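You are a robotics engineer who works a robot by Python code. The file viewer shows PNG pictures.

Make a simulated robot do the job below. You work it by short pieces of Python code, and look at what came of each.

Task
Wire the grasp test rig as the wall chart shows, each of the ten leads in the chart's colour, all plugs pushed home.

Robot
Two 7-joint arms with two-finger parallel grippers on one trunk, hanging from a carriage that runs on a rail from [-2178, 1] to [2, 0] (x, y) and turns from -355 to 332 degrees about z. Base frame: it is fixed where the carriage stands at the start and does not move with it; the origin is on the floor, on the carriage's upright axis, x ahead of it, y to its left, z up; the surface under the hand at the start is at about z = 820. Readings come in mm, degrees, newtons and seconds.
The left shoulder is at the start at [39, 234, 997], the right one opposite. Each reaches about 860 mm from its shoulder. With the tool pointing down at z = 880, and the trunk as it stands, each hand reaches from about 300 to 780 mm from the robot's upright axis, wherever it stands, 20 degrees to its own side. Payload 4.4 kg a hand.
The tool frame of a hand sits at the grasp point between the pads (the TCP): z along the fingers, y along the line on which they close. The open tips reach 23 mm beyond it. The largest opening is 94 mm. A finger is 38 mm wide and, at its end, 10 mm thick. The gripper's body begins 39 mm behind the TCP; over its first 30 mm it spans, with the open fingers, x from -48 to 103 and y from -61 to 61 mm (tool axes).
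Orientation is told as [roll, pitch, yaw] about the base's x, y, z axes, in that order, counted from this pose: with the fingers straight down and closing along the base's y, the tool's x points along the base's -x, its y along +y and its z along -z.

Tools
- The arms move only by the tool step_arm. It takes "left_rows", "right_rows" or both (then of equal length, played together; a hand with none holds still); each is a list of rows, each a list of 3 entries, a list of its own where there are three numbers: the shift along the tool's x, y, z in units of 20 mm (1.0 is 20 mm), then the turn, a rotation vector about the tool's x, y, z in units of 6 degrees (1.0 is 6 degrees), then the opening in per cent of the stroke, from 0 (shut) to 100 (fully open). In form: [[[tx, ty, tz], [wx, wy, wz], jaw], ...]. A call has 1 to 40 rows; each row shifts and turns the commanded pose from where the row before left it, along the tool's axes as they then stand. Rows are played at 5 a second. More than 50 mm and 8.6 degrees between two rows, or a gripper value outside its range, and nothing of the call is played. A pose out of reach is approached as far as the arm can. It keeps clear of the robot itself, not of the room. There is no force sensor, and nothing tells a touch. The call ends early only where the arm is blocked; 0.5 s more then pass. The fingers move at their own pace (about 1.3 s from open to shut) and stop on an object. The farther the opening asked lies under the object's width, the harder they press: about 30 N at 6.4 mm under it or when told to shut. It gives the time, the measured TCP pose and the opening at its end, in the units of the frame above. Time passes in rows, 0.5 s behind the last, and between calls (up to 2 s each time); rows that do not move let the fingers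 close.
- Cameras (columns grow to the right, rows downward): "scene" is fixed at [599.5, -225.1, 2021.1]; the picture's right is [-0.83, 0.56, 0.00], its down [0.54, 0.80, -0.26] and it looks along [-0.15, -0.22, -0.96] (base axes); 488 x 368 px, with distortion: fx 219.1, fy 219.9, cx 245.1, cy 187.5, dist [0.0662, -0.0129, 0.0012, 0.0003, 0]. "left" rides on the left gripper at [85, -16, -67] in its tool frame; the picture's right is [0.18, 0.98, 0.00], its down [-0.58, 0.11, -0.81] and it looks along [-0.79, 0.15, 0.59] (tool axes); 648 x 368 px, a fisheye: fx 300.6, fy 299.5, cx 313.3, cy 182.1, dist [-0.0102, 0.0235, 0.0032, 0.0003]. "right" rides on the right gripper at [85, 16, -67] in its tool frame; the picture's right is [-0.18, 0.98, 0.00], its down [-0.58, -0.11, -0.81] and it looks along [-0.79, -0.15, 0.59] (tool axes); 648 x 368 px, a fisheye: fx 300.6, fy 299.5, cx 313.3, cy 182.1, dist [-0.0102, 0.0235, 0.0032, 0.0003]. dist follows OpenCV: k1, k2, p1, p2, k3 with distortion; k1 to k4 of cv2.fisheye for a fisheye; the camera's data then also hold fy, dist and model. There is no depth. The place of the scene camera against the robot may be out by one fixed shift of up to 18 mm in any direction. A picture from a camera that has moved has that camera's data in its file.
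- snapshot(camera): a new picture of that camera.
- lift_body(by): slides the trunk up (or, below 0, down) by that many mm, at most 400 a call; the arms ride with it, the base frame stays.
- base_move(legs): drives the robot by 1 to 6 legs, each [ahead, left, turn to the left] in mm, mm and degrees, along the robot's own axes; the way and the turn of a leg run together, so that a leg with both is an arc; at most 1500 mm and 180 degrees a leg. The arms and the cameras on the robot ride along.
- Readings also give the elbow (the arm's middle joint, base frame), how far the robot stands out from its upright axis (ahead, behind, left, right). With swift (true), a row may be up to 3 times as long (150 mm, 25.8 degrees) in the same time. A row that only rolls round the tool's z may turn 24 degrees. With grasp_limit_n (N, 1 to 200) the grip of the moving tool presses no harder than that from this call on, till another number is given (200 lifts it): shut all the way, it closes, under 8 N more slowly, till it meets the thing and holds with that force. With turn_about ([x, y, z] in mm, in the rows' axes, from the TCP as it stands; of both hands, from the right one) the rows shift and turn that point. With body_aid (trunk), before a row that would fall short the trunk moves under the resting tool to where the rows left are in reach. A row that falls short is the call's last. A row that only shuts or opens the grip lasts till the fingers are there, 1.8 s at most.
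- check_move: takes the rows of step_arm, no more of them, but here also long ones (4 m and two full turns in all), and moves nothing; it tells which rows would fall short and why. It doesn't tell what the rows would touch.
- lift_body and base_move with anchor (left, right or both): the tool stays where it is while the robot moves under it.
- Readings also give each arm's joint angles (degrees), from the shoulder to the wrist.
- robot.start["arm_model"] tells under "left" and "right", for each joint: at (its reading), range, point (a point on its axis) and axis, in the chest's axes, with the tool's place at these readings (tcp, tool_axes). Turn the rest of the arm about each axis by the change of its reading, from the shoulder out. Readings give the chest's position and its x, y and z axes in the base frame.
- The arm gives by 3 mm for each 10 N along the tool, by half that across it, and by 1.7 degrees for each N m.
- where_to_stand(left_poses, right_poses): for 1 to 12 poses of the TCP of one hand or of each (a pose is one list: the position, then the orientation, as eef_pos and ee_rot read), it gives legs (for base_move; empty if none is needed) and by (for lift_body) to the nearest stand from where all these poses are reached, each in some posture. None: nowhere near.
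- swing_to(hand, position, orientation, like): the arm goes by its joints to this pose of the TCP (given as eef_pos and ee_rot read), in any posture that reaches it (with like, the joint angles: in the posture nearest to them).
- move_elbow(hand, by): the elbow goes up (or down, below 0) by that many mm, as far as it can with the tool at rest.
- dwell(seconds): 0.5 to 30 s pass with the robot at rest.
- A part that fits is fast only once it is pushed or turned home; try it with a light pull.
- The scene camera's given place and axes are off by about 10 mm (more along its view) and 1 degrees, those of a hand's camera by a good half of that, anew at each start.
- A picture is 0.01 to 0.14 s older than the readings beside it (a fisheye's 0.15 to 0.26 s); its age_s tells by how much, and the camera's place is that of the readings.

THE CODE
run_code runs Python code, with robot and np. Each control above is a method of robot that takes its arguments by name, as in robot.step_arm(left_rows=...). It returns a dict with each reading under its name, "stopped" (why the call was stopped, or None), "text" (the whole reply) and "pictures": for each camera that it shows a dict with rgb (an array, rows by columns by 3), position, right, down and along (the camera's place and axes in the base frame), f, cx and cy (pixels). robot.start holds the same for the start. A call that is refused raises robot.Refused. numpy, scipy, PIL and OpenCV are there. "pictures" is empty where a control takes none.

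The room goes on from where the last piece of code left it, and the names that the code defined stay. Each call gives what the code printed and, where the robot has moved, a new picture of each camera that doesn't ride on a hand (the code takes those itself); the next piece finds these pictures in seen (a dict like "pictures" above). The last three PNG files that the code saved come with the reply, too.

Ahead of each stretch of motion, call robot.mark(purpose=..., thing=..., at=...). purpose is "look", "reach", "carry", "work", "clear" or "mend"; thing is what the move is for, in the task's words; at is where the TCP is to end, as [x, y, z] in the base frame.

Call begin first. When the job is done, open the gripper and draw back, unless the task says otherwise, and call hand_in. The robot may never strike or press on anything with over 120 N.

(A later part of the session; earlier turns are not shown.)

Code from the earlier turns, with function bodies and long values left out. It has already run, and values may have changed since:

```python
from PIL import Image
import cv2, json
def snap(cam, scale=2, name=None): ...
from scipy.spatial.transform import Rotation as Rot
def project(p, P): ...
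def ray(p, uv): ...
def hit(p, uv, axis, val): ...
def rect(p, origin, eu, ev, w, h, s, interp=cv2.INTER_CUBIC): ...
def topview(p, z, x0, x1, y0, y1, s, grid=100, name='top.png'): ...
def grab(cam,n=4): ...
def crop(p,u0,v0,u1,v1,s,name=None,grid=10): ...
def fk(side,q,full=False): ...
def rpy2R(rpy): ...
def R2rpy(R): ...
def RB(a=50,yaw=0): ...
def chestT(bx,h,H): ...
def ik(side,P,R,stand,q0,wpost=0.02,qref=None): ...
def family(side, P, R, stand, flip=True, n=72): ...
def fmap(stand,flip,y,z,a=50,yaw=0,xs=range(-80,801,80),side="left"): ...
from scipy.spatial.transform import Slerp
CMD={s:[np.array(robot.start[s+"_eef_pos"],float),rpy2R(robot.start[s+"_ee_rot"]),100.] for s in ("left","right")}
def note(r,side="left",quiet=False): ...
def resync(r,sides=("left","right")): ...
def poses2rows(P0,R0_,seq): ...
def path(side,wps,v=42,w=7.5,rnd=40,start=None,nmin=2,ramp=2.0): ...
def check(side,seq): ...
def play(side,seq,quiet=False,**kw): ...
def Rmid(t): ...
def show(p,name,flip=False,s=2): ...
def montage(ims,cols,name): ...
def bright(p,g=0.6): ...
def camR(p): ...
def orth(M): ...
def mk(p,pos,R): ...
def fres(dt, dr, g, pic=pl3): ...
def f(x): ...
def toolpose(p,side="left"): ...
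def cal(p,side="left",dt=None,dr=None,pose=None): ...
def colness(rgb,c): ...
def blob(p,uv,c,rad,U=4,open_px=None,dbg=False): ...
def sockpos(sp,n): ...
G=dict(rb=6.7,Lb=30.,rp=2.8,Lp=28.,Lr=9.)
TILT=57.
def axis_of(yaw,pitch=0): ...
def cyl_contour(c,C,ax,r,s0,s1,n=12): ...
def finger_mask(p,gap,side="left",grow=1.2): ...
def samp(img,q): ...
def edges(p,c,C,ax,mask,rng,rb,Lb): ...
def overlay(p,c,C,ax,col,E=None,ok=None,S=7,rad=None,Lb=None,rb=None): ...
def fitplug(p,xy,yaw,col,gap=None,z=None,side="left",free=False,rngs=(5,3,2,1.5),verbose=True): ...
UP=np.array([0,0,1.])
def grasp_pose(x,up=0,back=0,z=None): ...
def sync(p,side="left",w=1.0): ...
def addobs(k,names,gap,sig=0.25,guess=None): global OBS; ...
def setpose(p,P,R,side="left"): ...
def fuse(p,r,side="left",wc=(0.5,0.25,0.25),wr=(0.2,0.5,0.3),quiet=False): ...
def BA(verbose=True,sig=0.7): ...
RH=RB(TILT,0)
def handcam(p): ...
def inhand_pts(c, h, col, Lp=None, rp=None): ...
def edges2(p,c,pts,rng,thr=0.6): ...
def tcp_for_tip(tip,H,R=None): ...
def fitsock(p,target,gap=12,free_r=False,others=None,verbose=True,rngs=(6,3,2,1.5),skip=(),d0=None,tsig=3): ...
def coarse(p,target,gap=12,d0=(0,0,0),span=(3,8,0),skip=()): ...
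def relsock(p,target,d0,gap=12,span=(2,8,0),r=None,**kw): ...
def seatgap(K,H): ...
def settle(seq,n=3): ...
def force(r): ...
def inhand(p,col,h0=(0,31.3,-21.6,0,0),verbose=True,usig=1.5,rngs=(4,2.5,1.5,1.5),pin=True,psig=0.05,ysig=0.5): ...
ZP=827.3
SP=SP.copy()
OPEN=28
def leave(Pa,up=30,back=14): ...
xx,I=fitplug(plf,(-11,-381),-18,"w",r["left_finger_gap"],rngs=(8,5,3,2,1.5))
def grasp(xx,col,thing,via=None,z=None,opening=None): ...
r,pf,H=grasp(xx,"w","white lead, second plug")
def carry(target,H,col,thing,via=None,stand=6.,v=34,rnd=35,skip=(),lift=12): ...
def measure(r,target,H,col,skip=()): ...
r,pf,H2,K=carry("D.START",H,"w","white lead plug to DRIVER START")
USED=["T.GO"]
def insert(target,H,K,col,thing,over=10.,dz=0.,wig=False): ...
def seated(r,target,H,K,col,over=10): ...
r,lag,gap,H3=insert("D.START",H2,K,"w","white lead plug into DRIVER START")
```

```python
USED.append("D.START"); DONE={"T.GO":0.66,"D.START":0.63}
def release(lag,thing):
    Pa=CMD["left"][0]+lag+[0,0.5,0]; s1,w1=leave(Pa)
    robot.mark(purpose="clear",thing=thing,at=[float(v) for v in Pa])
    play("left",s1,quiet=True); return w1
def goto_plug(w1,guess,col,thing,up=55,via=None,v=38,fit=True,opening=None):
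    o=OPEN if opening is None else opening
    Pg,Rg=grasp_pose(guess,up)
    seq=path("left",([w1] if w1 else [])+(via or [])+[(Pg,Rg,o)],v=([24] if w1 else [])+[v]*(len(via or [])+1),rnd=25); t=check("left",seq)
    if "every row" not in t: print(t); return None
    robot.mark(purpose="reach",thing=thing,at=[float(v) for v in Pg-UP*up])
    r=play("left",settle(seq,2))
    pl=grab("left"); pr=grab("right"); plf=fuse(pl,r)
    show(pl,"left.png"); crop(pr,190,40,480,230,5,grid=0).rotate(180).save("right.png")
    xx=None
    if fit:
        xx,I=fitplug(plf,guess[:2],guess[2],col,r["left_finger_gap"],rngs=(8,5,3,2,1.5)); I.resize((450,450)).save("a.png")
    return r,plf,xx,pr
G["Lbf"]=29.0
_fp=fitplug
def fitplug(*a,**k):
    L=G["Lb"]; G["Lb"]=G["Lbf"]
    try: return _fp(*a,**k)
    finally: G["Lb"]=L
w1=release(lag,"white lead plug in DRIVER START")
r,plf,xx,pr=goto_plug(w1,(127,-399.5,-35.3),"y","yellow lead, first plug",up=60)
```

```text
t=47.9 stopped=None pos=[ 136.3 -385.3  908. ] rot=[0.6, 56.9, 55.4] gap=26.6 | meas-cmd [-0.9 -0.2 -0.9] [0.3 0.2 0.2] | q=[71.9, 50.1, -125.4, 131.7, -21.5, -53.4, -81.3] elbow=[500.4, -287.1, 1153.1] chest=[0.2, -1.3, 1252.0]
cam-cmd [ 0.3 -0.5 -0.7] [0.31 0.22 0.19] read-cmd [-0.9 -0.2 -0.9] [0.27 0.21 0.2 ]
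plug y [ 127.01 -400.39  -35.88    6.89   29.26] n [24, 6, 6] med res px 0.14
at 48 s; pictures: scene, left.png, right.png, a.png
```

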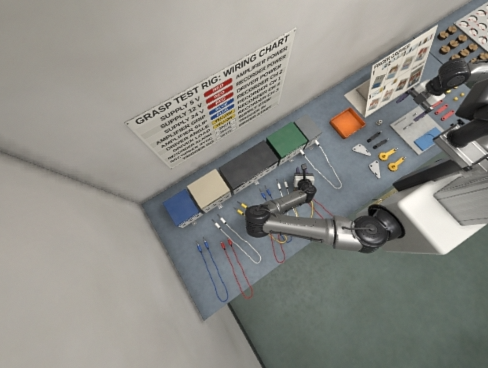

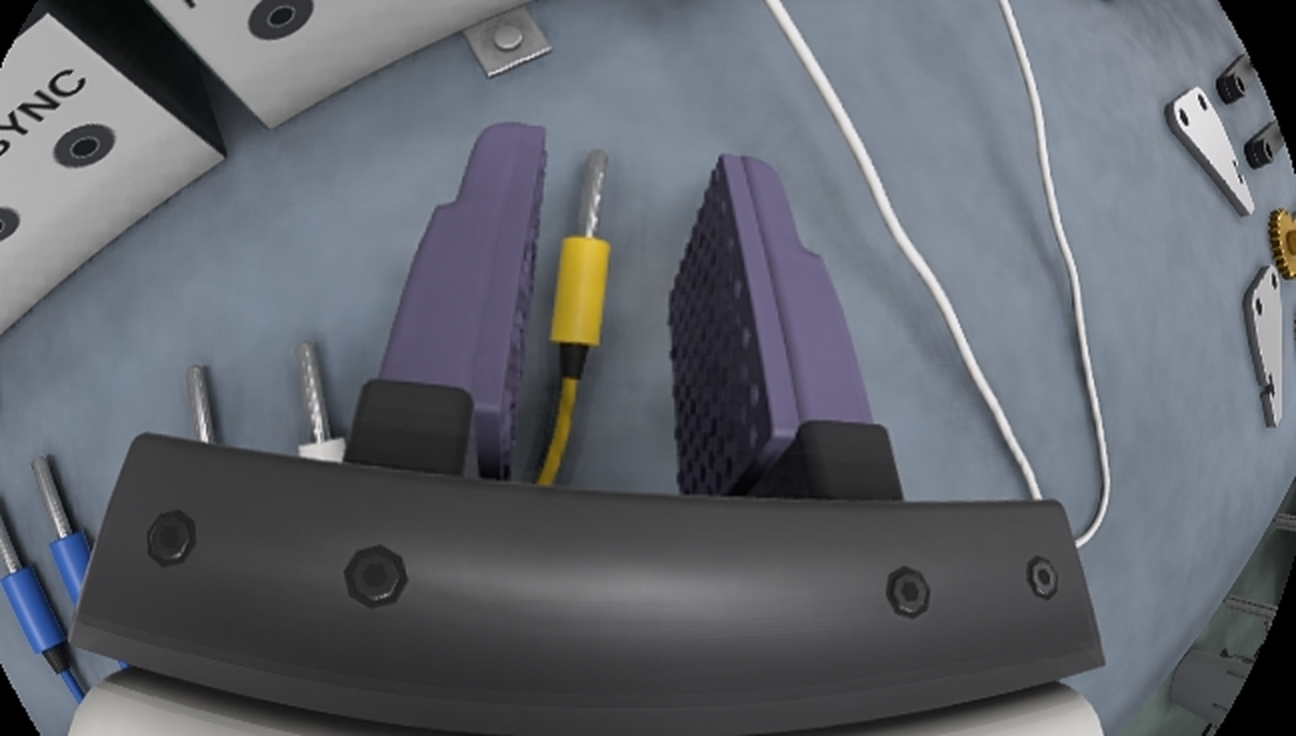

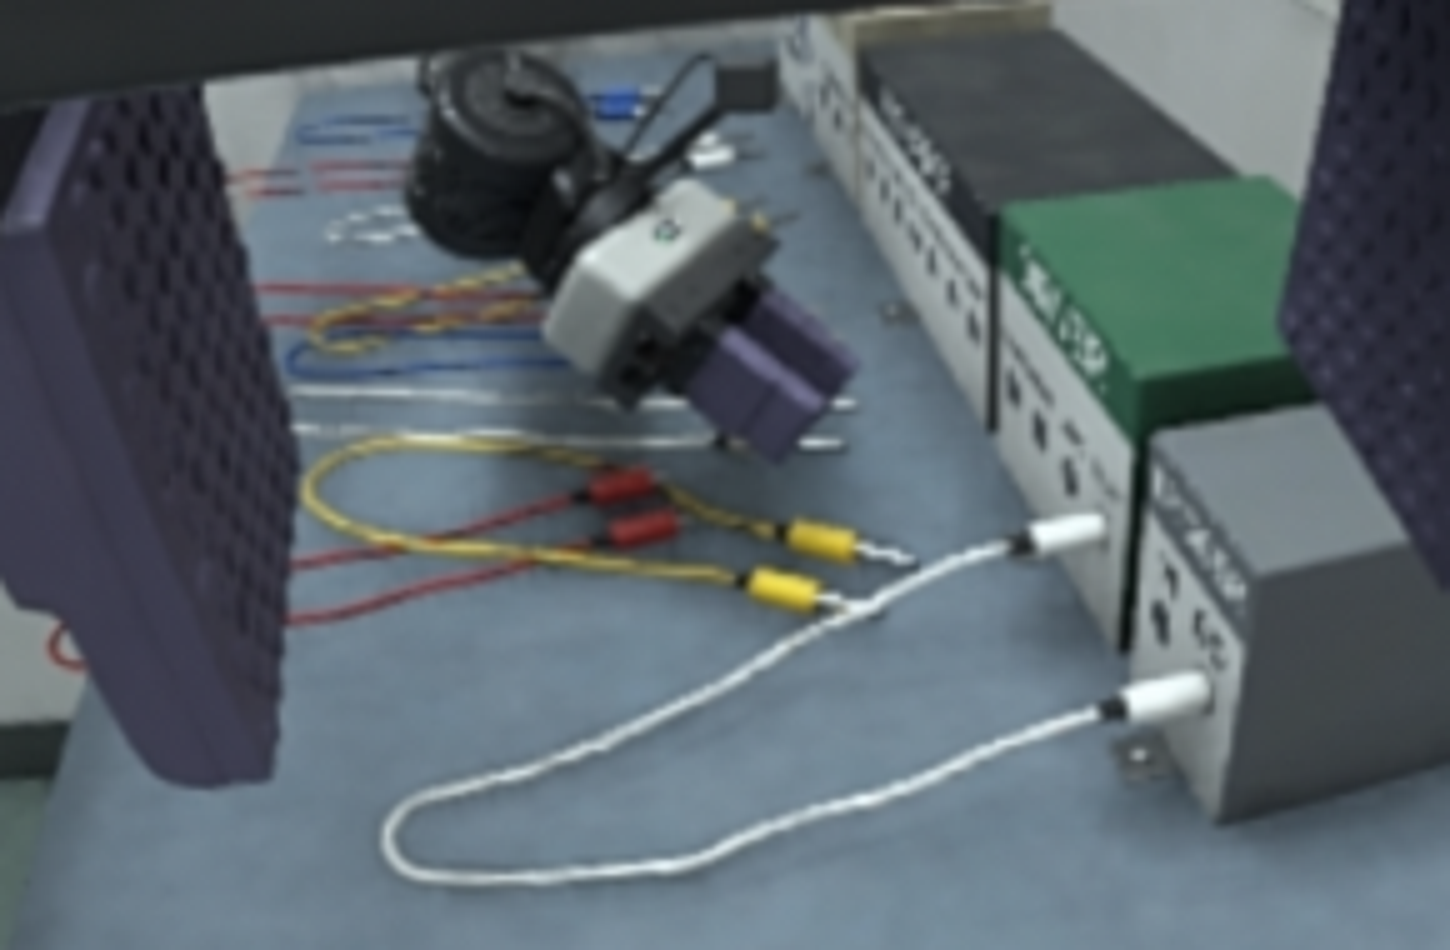

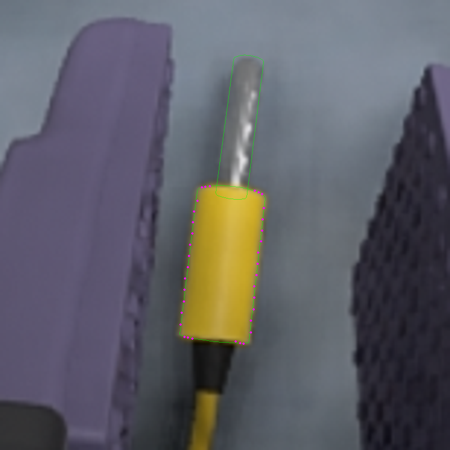

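```python
r,pf,H=grasp(xx,"y","yellow lead, first plug"); H["I"].save("b.png")
if 11<r["left_finger_gap"]<14 and abs(H["h"][1]-32)<2:
    S=sockpos(SP,"R.CH3"); Pt=tcp_for_tip(S+[0,14,42],H); P0=CMD["left"][0]
    seq=path("left",[(P0+[12,-14,50],RB(TILT,-26),0),(Pt+[-60,12,0],RB(TILT,-5),0),(Pt,RH,0)],v=32,rnd=40); print(check("left",seq))
    robot.mark(purpose="carry",thing="yellow lead plug to RECORDER CH 3",at=[float(v) for v in tcp_for_tip(S+[0,6,0],H)])
    r=play("left",settle(seq,1)); pl=grab("left"); plf=fuse(pl,r); show(pl,"left.png")
    Image.fromarray(rect(cal(plf),[700,-500.4,940],[-1,0,0],[0,0,-1],650,125,2.4,cv2.INTER_LANCZOS4)).save("panel.png")
```

```text
t=50.2 stopped=None pos=[ 137.3 -386.9  848. ] rot=[-0.4, 57.1, 53.7] gap=12.5 | meas-cmd [-0.  -0.8 -0.9] [-0.2 -0.1 -0.1] | q=[64.2, 47.4, -124.3, 122.6, -29.6, -50.4, -77.4] elbow=[490.4, -280.8, 1118.2] chest=[0.3, -1.3, 1252.0]
cam-cmd [-1.2  0.4  0.9] [-0.1  -0.11 -0.14] read-cmd [-0.  -0.8 -0.9] [-0.21 -0.12 -0.09]
inhand [  0.08  31.31 -21.04   0.01   0.  ] tip [  0.09 -61.06 -21.04] {'s': (8, -0.03), 'f': (5, -0.03), 'r': (6, -0.04), 'p': (24, 0.13), 't': (5, 0.08)}
every row is in reach
t=52.6 stopped=None pos=[ 351.7 -424.5  933.7] rot=[-0.1, 57.4, 89.8] gap=12.3 | meas-cmd [0.2 0.8 0.4] [-0.4 -0.1 -0.1] | q=[72.6, 75.9, -119.1, 129.6, -15.8, -55.0, -73.5] elbow=[587.4, -153.8, 1203.2] chest=[-1.2, 0.5, 1249.9]
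cam-cmd [-0.6  0.2  1.6] [-0.36 -0.02  0.  ] read-cmd [0.2 0.8 0.4] [-0.4  -0.05 -0.12]
at 53 s; pictures: scene, b.png, left.png, panel.png
```

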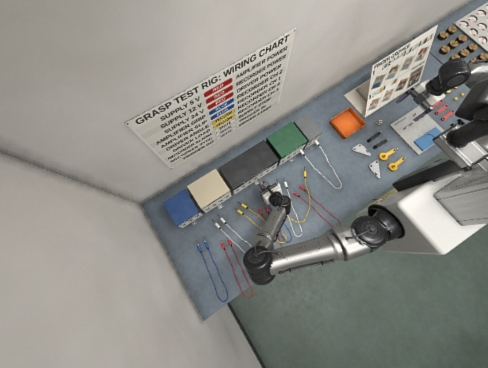

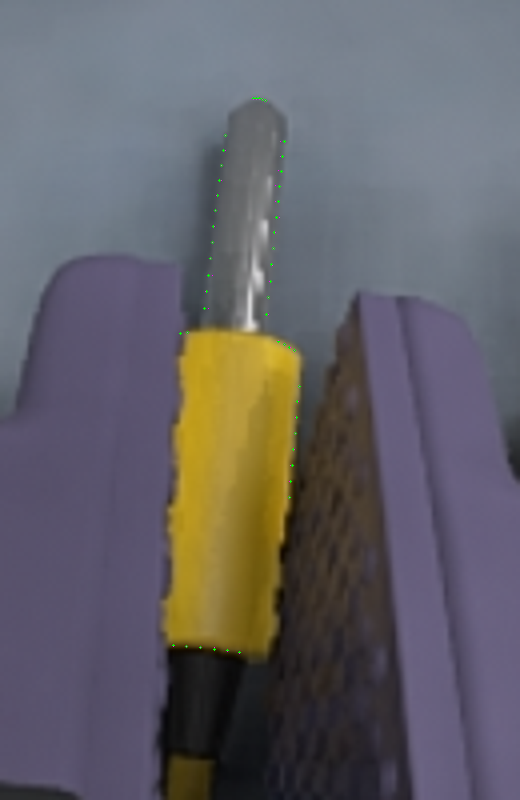

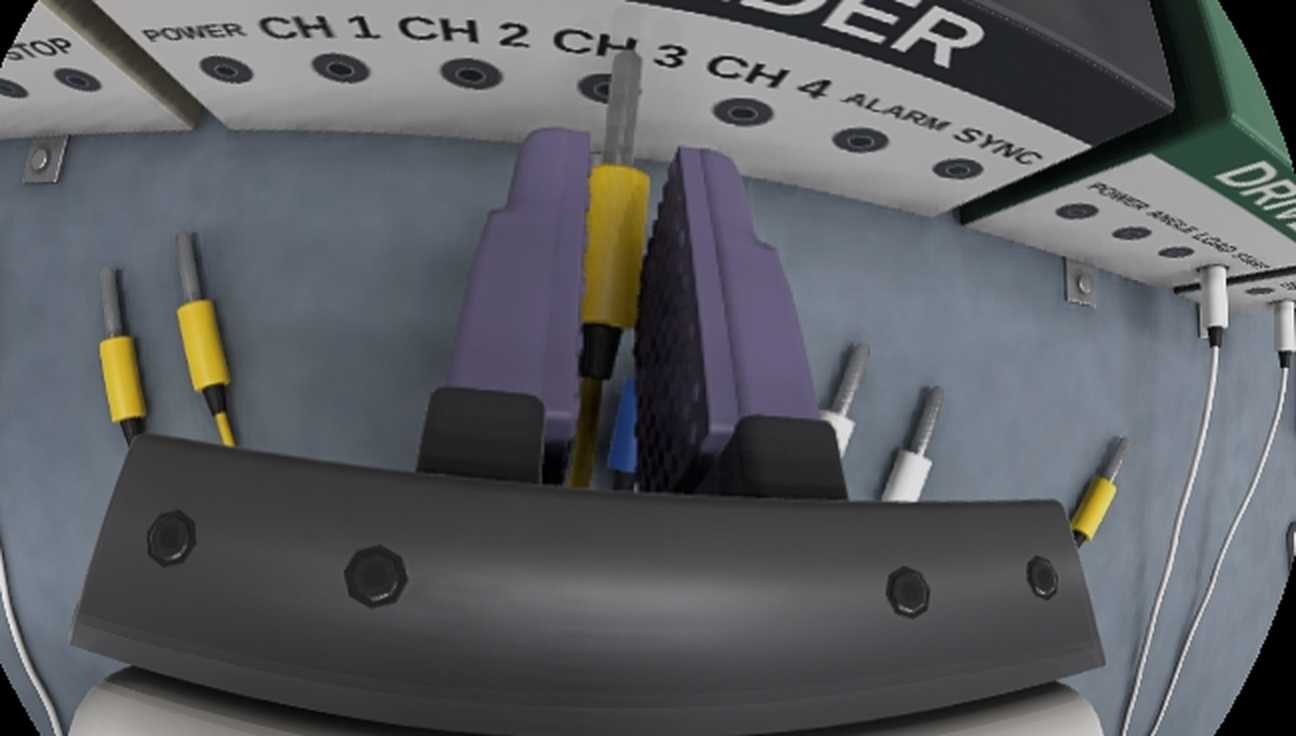

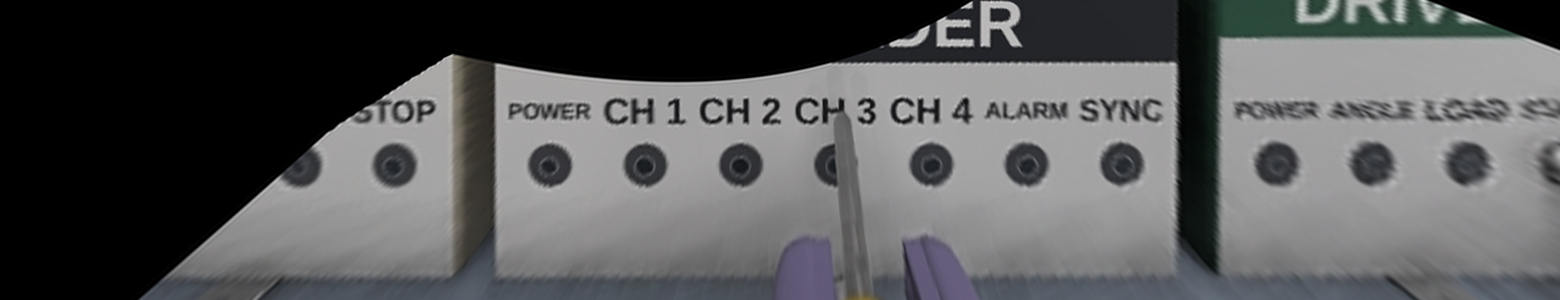

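```python
r,pf,H2,K=carry("R.CH3",H,"y","yellow lead plug to RECORDER CH 3",via=[],v=24,skip=USED)
```

```text
t=54.3 stopped=None pos=[ 351.5 -432.6  890.3] rot=[0.0, 56.7, 89.9] gap=12.3 | meas-cmd [-0.   0.7 -1. ] [ 0.3 -0.  -0.1] | q=[70.5, 70.9, -122.0, 123.1, -20.3, -54.5, -67.1] elbow=[577.8, -179.8, 1187.4] chest=[-1.5, -0.9, 1250.9]
cam-cmd [-0.2  0.   0.4] [ 0.25  0.13 -0.06] read-cmd [-0.   0.7 -1. ] [ 0.3 -0.  -0.1]
inhand [  0.3   31.31 -21.15  -0.17   0.  ] tip [  0.14 -61.06 -21.15] {'s': (6, 0.12), 'f': (5, 0.05), 'r': (6, 0.0), 't': (5, -0.65)}
sock R.CH3 [-0.79 -0.56  0.09 -0.17  0.09 -0.02  8.99] sd [0.03 0.03 0.05] {'R.POWER': 26, 'R.CH1': 20, 'R.CH2': 20, 'R.CH3': 32, 'R.CH4': 36, 'R.ALARM': 36, 'R.SYNC': 36} med px 0.08
socket-tip [-0.72 -6.84  0.6 ] S [ 350.81 -500.96  870.39]
at 54 s; pictures: scene, a.png
```

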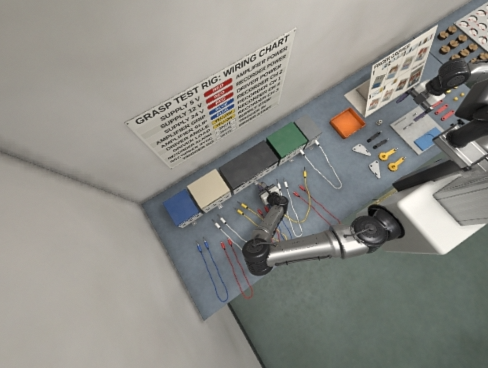

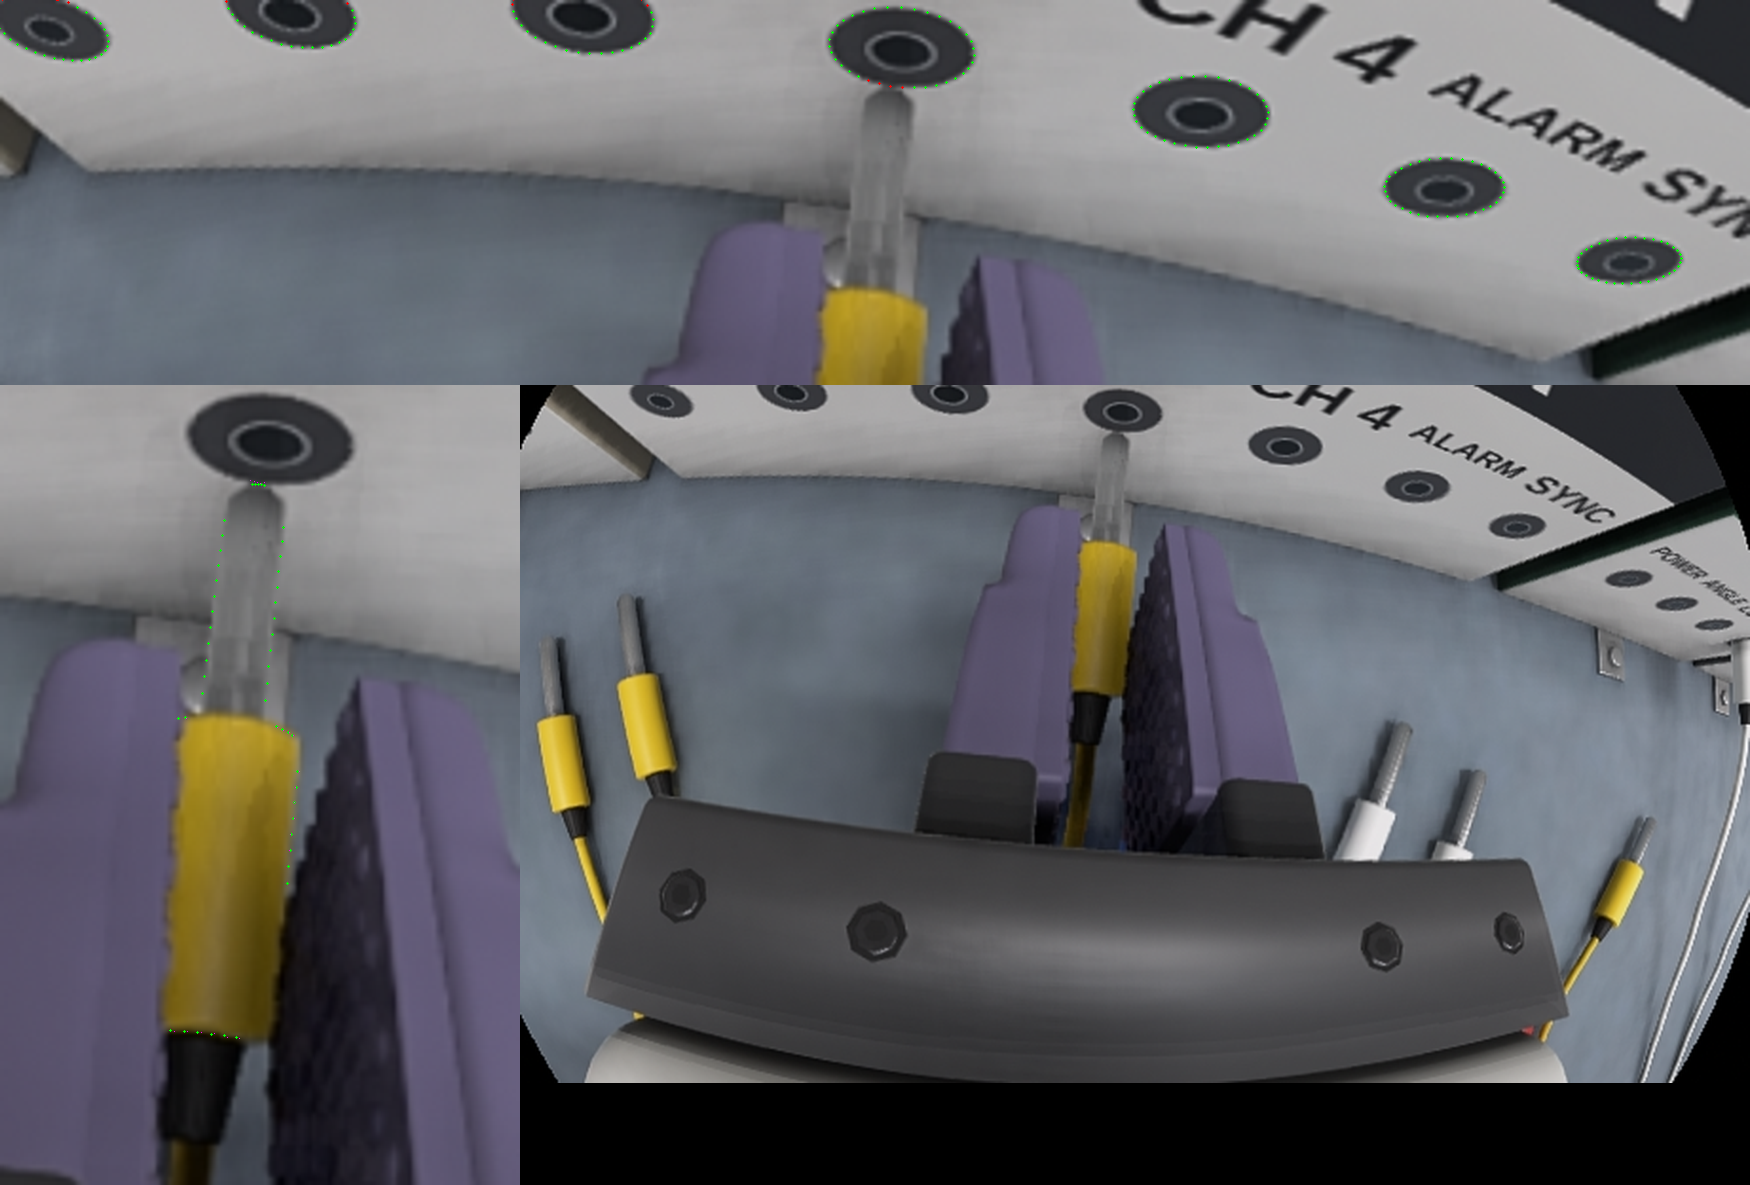

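```python
r,lag,gap,H3=insert("R.CH3",H2,K,"y","yellow lead plug into RECORDER CH 3",dz=0.2)
```

```text
t=56.7 stopped=None pos=[ 351.4 -467.   889.8] rot=[-0.1, 56.7, 90.1] gap=12.3 | meas-cmd [ 0.7 12.7 -1.9] [ 1.2 -0.1  0.2] | q=[71.9, 67.4, -119.9, 117.8, -15.9, -51.9, -68.2] elbow=[567.3, -199.8, 1183.0] chest=[-0.2, 2.1, 1250.2]
sock R.CH3 [ -0.68 -10.72   1.35  -0.19   0.22  -0.07   9.  ] sd [0.06 0.02 0.06] {'R.POWER': 36, 'R.CH1': 36, 'R.CH2': 20, 'R.CH3': 0, 'R.CH4': 29, 'R.ALARM': 36, 'R.SYNC': 35} med px 0.12
inhand [ -0.01  30.7  -20.11   0.45   0.  ] tip [  0.41 -60.45 -20.11] {'s': (7, 0.07), 'f': (5, -0.03), 'r': (6, -0.01)}
trunk [ 0.143 -0.021  0.006] hand minus command [-0.12 10.16 -1.25] FACE minus socket [ 0.05  0.87 -0.18]
at 57 s; pictures: scene, a.png
```

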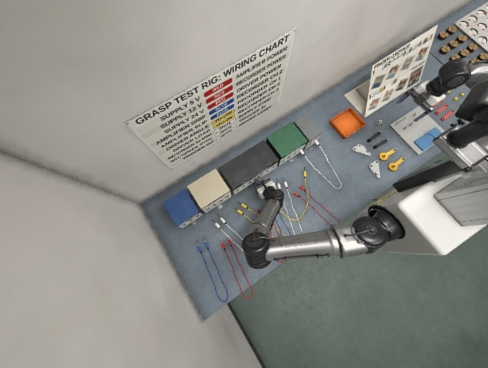

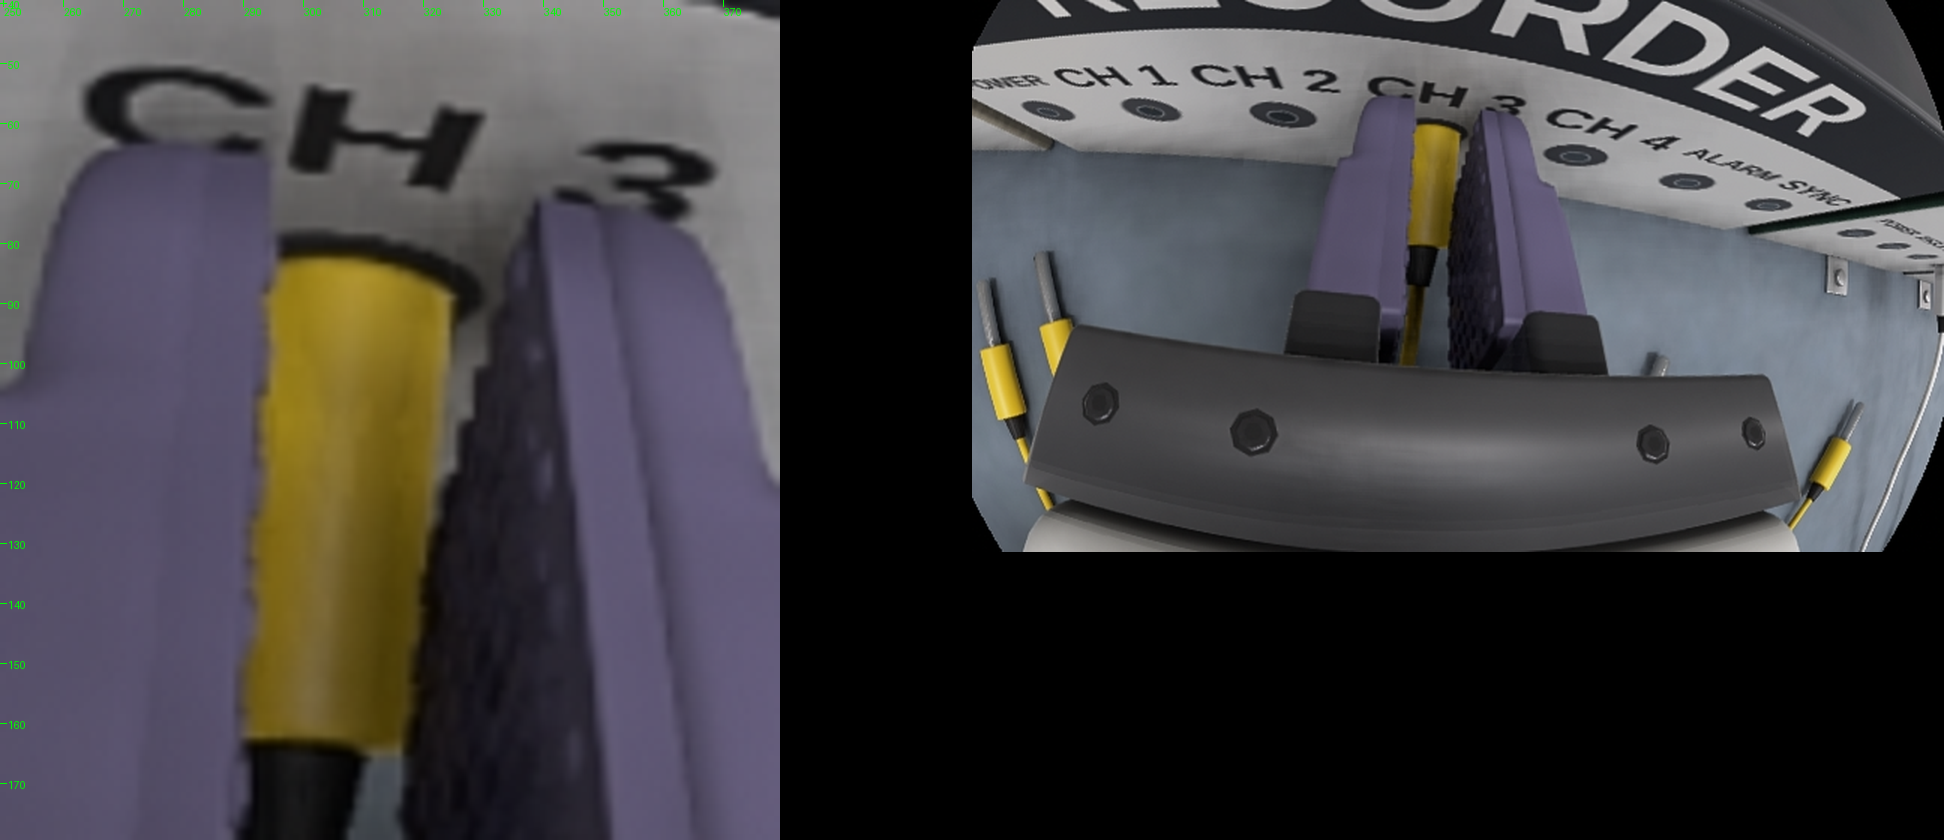

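```python
USED.append("R.CH3"); DONE["R.CH3"]=float(gap[1])
def guess_from(p,front_uv,rear_uv,side="left"):
    a,b=hit(cal(p,side),[front_uv,rear_uv],2,ZP); m=(a+b)/2; d=a-b
    return np.array([m[0],m[1],np.degrees(np.arctan2(d[0],-d[1]))])
k=648/1230
g=guess_from(pf,((1631-520)*k,(866-385)*k),((1607-520)*k,(923-385)*k)); print(g)
g,I=fitplug(pf,g[:2],g[2],"y",12.3)
w1=release(lag,"yellow lead plug in RECORDER CH 3")
r,plf,xx,pr=goto_plug(w1,g[:3],"y","yellow lead, second plug",up=60)
```

```text
[  91.83618893 -376.96270412  -30.64191392]
plug y [  96.45 -378.22  -35.54    8.38   29.05] n [24, 5, 5] med res px 0.09
t=60.6 stopped=None pos=[ 105.5 -364.6  909.3] rot=[-0.3, 57.0, 54.6] gap=26.4 | meas-cmd [-1.2 -0.7  0.4] [-0.1 -0.1  0.4] | q=[68.7, 45.4, -123.7, 134.3, -20.3, -61.2, -83.7] elbow=[477.3, -301.8, 1130.5] chest=[-1.5, -0.2, 1249.9]
cam-cmd [-1.6 -0.1  1.2] [-0.07 -0.09  0.4 ] read-cmd [-1.2 -0.7  0.4] [-0.09 -0.13  0.39]
plug y [  93.85 -376.89  -35.54    6.9    29.07] n [24, 6, 6] med res px 0.18
at 61 s; pictures: scene, left.png, right.png, a.png
```

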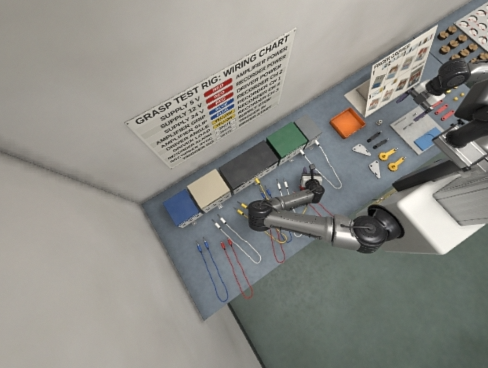

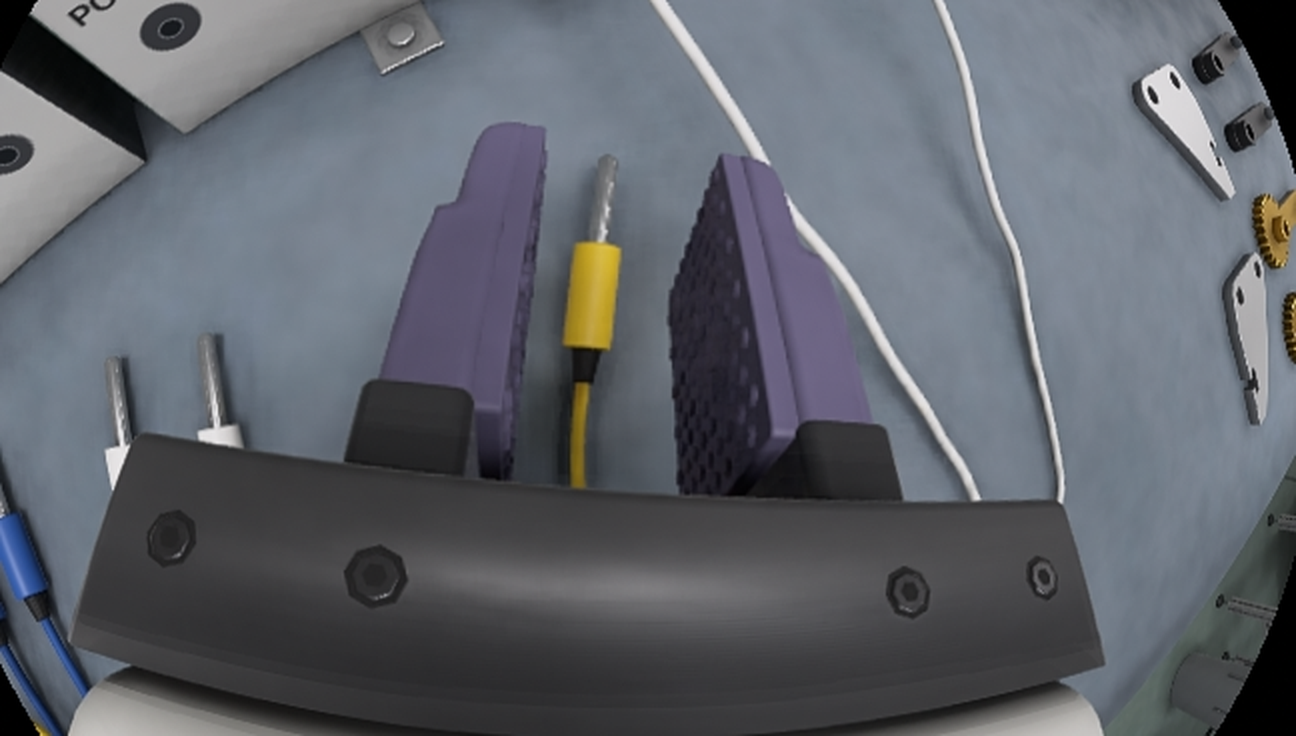

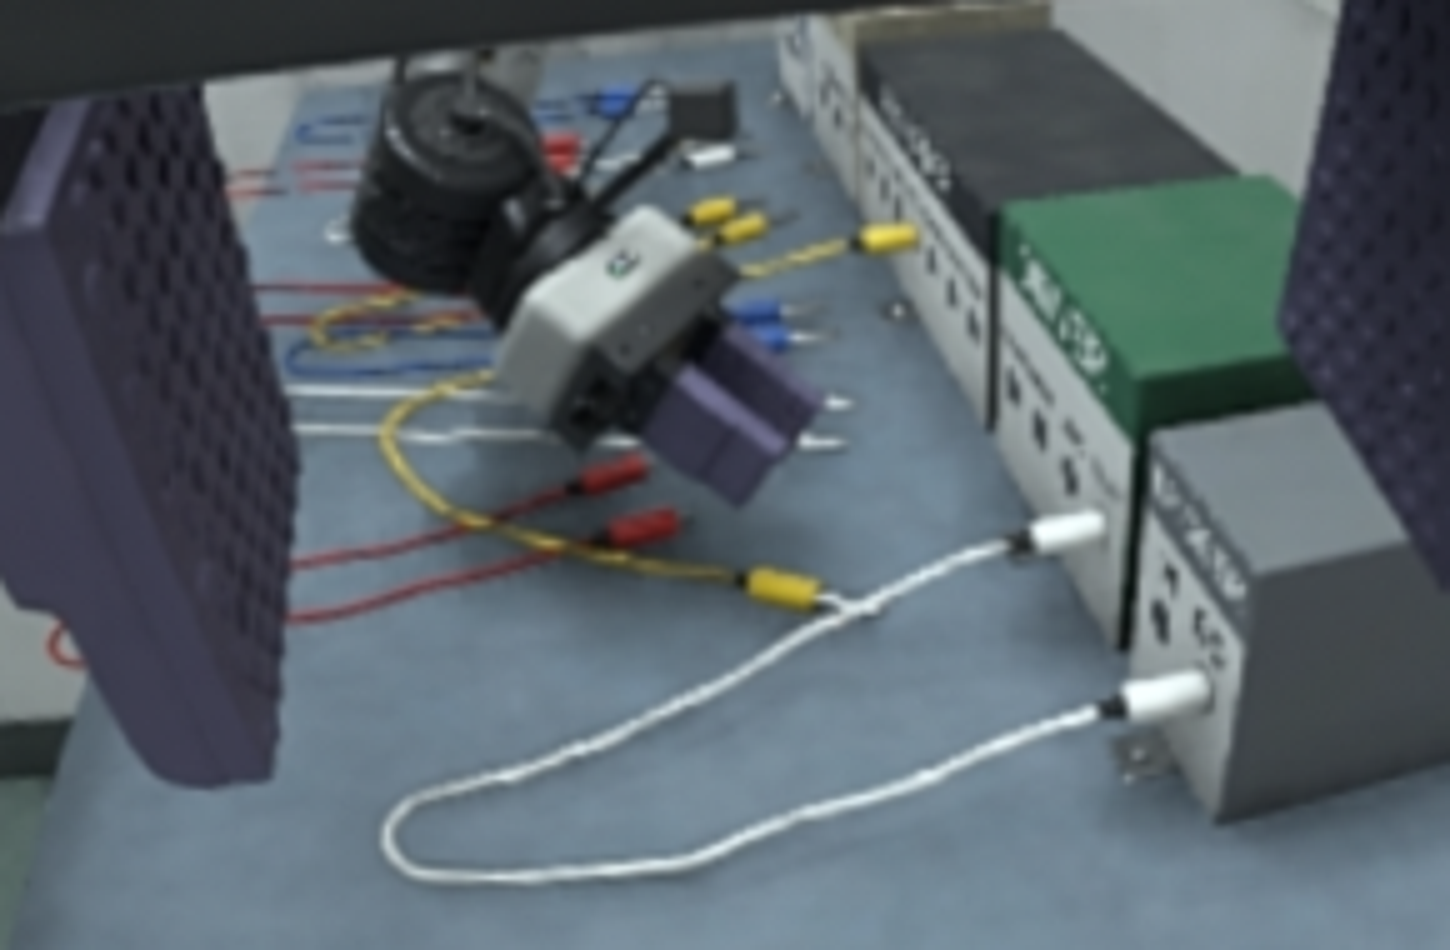

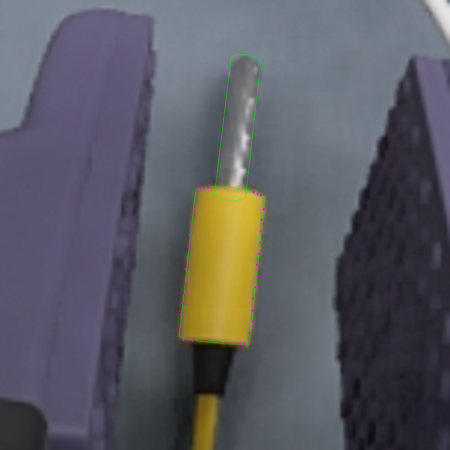

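```python
def good(r,H): return 11<r["left_finger_gap"]<14 and abs(H["h"][1]-32)<2.2 and abs(H["h"][2]+21.6)<1.6
r,pf,H=grasp(xx,"y","yellow lead, second plug")
if good(r,H): r,pf,H2,K=carry("D.LOAD",H,"y","yellow lead plug to DRIVER LOAD",v=28,skip=USED)
else: H["I"].save("a.png")
```

```text
t=62.9 stopped=None pos=[ 104.2 -362.1  847.8] rot=[0.3, 56.9, 54.7] gap=12.1 | meas-cmd [ 0.1  0.5 -1.1] [ 0.2  0.1 -0. ] | q=[62.1, 42.6, -124.5, 125.0, -28.0, -57.9, -78.8] elbow=[467.0, -294.5, 1097.2] chest=[-3.1, -0.1, 1250.5]
cam-cmd [0.1 0.4 0.3] [ 0.2   0.16 -0.01] read-cmd [ 0.1  0.5 -1.1] [ 0.18  0.08 -0.01]
inhand [  0.14  31.95 -20.82  -0.12  -0.  ] tip [  0.03 -61.7  -20.82] {'s': (8, 0.1), 'f': (5, -0.06), 'r': (6, -0.01), 'p': (23, 0.05), 't': (5, 0.45)}
t=65.2 stopped=None pos=[  86.  -433.6  890.7] rot=[0.3, 56.9, 90.2] gap=12.1 | meas-cmd [-0.6 -0.9 -0.4] [ 0.1  0.2 -0.1] | q=[59.0, 31.2, -108.1, 121.1, -7.2, -90.8, -74.2] elbow=[400.6, -324.8, 1067.9] chest=[-3.1, 0.0, 1250.7]
cam-cmd [-1.2 -0.1 -0.1] [-0.    0.2  -0.11] read-cmd [-0.6 -0.9 -0.4] [ 0.1   0.16 -0.05]
inhand [ -0.16  32.24 -21.66   0.14  -0.  ] tip [ -0.03 -61.99 -21.66] {'s': (7, 0.02), 'f': (5, 0.05), 'r': (6, 0.11), 'p': (9, -0.27), 't': (5, -0.54)}
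sock D.LOAD [-0.08  0.52  0.55 -0.01  0.03 -0.06  9.06] sd [0.04 0.05 0.08] {'D.POWER': 20, 'D.ANGLE': 22, 'D.LOAD': 32, 'T.IN': 36} med px 0.08
socket-tip [ 0.56 -4.96  1.56] S [  86.55 -499.88  870.85]
at 65 s; pictures: scene, a.png
```

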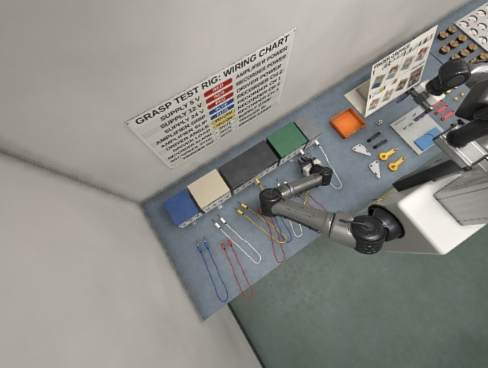

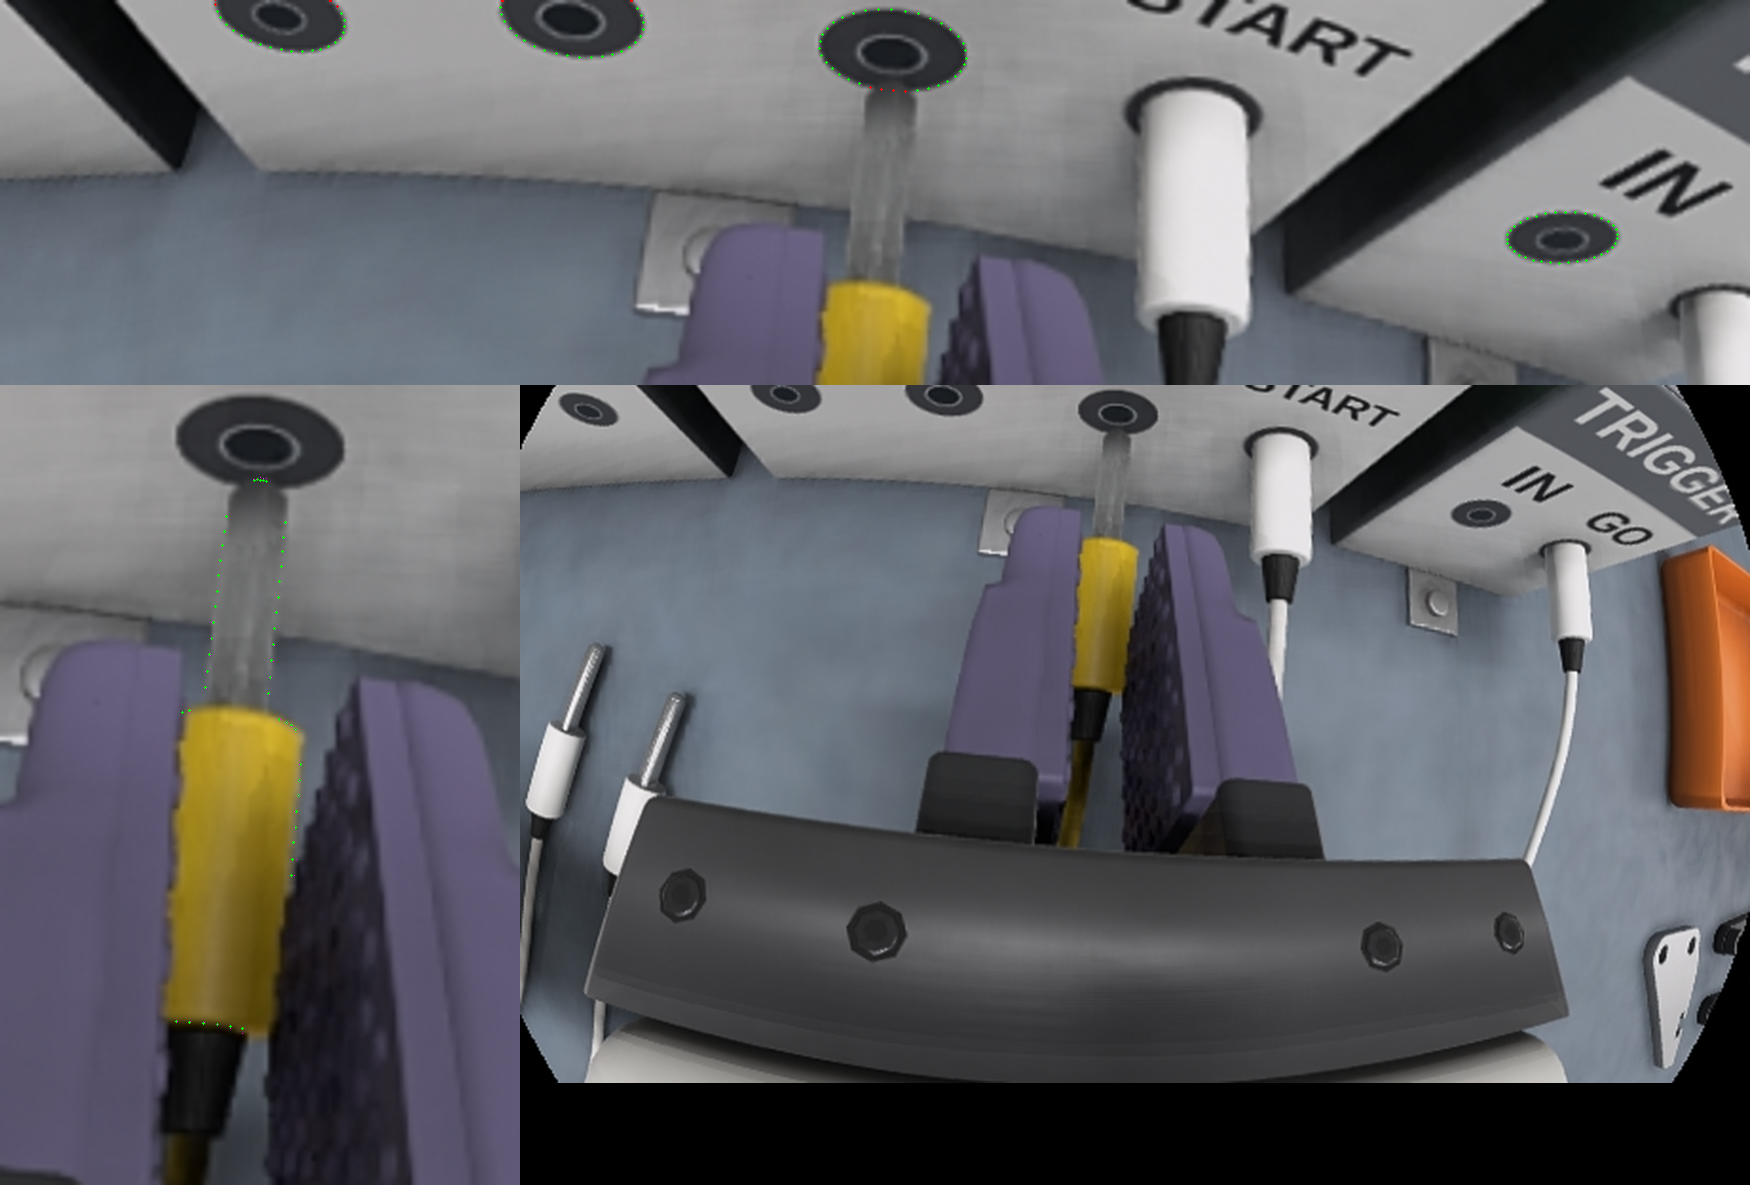

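```python
def blend(pf,col,H,H2,u0=-21.7):
    u=(H["h"][2]+H2["h"][2]+u0)/3
    return inhand(pf,col,h0=(0,H2["h"][1],u,0,0),usig=0.02)
H2=blend(pf,"y",H,H2)
r,lag,gap,H3=insert("D.LOAD",H2,K,"y","yellow lead plug into DRIVER LOAD")
pr=grab("right"); crop(pr,190,40,480,230,5,grid=0).rotate(180).save("right.png")
def sceneview(name="top.png"):
    p=grab("scene",6); topview(p,830,-150,900,-540,-20,1.5,name=name); return p
ps=sceneview()
```

```text
inhand [ -0.08  32.16 -21.4    0.06  -0.01] tip [ -0.03 -61.91 -21.4 ] {'s': (7, -0.01), 'f': (5, 0.11), 'r': (6, 0.24), 'p': (10, -0.25), 't': (2, -0.18)}
t=67.5 stopped=None pos=[  85.8 -467.5  891.6] rot=[0.0, 56.8, 89.9] gap=12.4 | meas-cmd [-0.8 10.2 -0.7] [ 1.1 -0.  -0.1] | q=[61.0, 31.0, -106.2, 116.1, -4.2, -85.5, -75.6] elbow=[398.7, -333.2, 1082.4] chest=[-0.5, 2.4, 1251.2]
sock D.LOAD [-0.06 -9.34  1.25 -0.02  0.03 -0.01  9.04] sd [0.07 0.04 0.09] {'D.POWER': 36, 'D.ANGLE': 36, 'D.LOAD': 0, 'T.IN': 36} med px 0.1
inhand [  0.13  31.66 -20.14   0.23  -0.01] tip [  0.35 -61.41 -20.14] {'s': (7, 0.09), 'f': (5, -0.11), 'r': (6, -0.02)}
trunk [ 0.143 -0.012  0.006] hand minus command [-0.02  9.87 -0.7 ] FACE minus socket [0.22 0.44 0.45]
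at 68 s; pictures: scene, a.png, right.png, top.png
```

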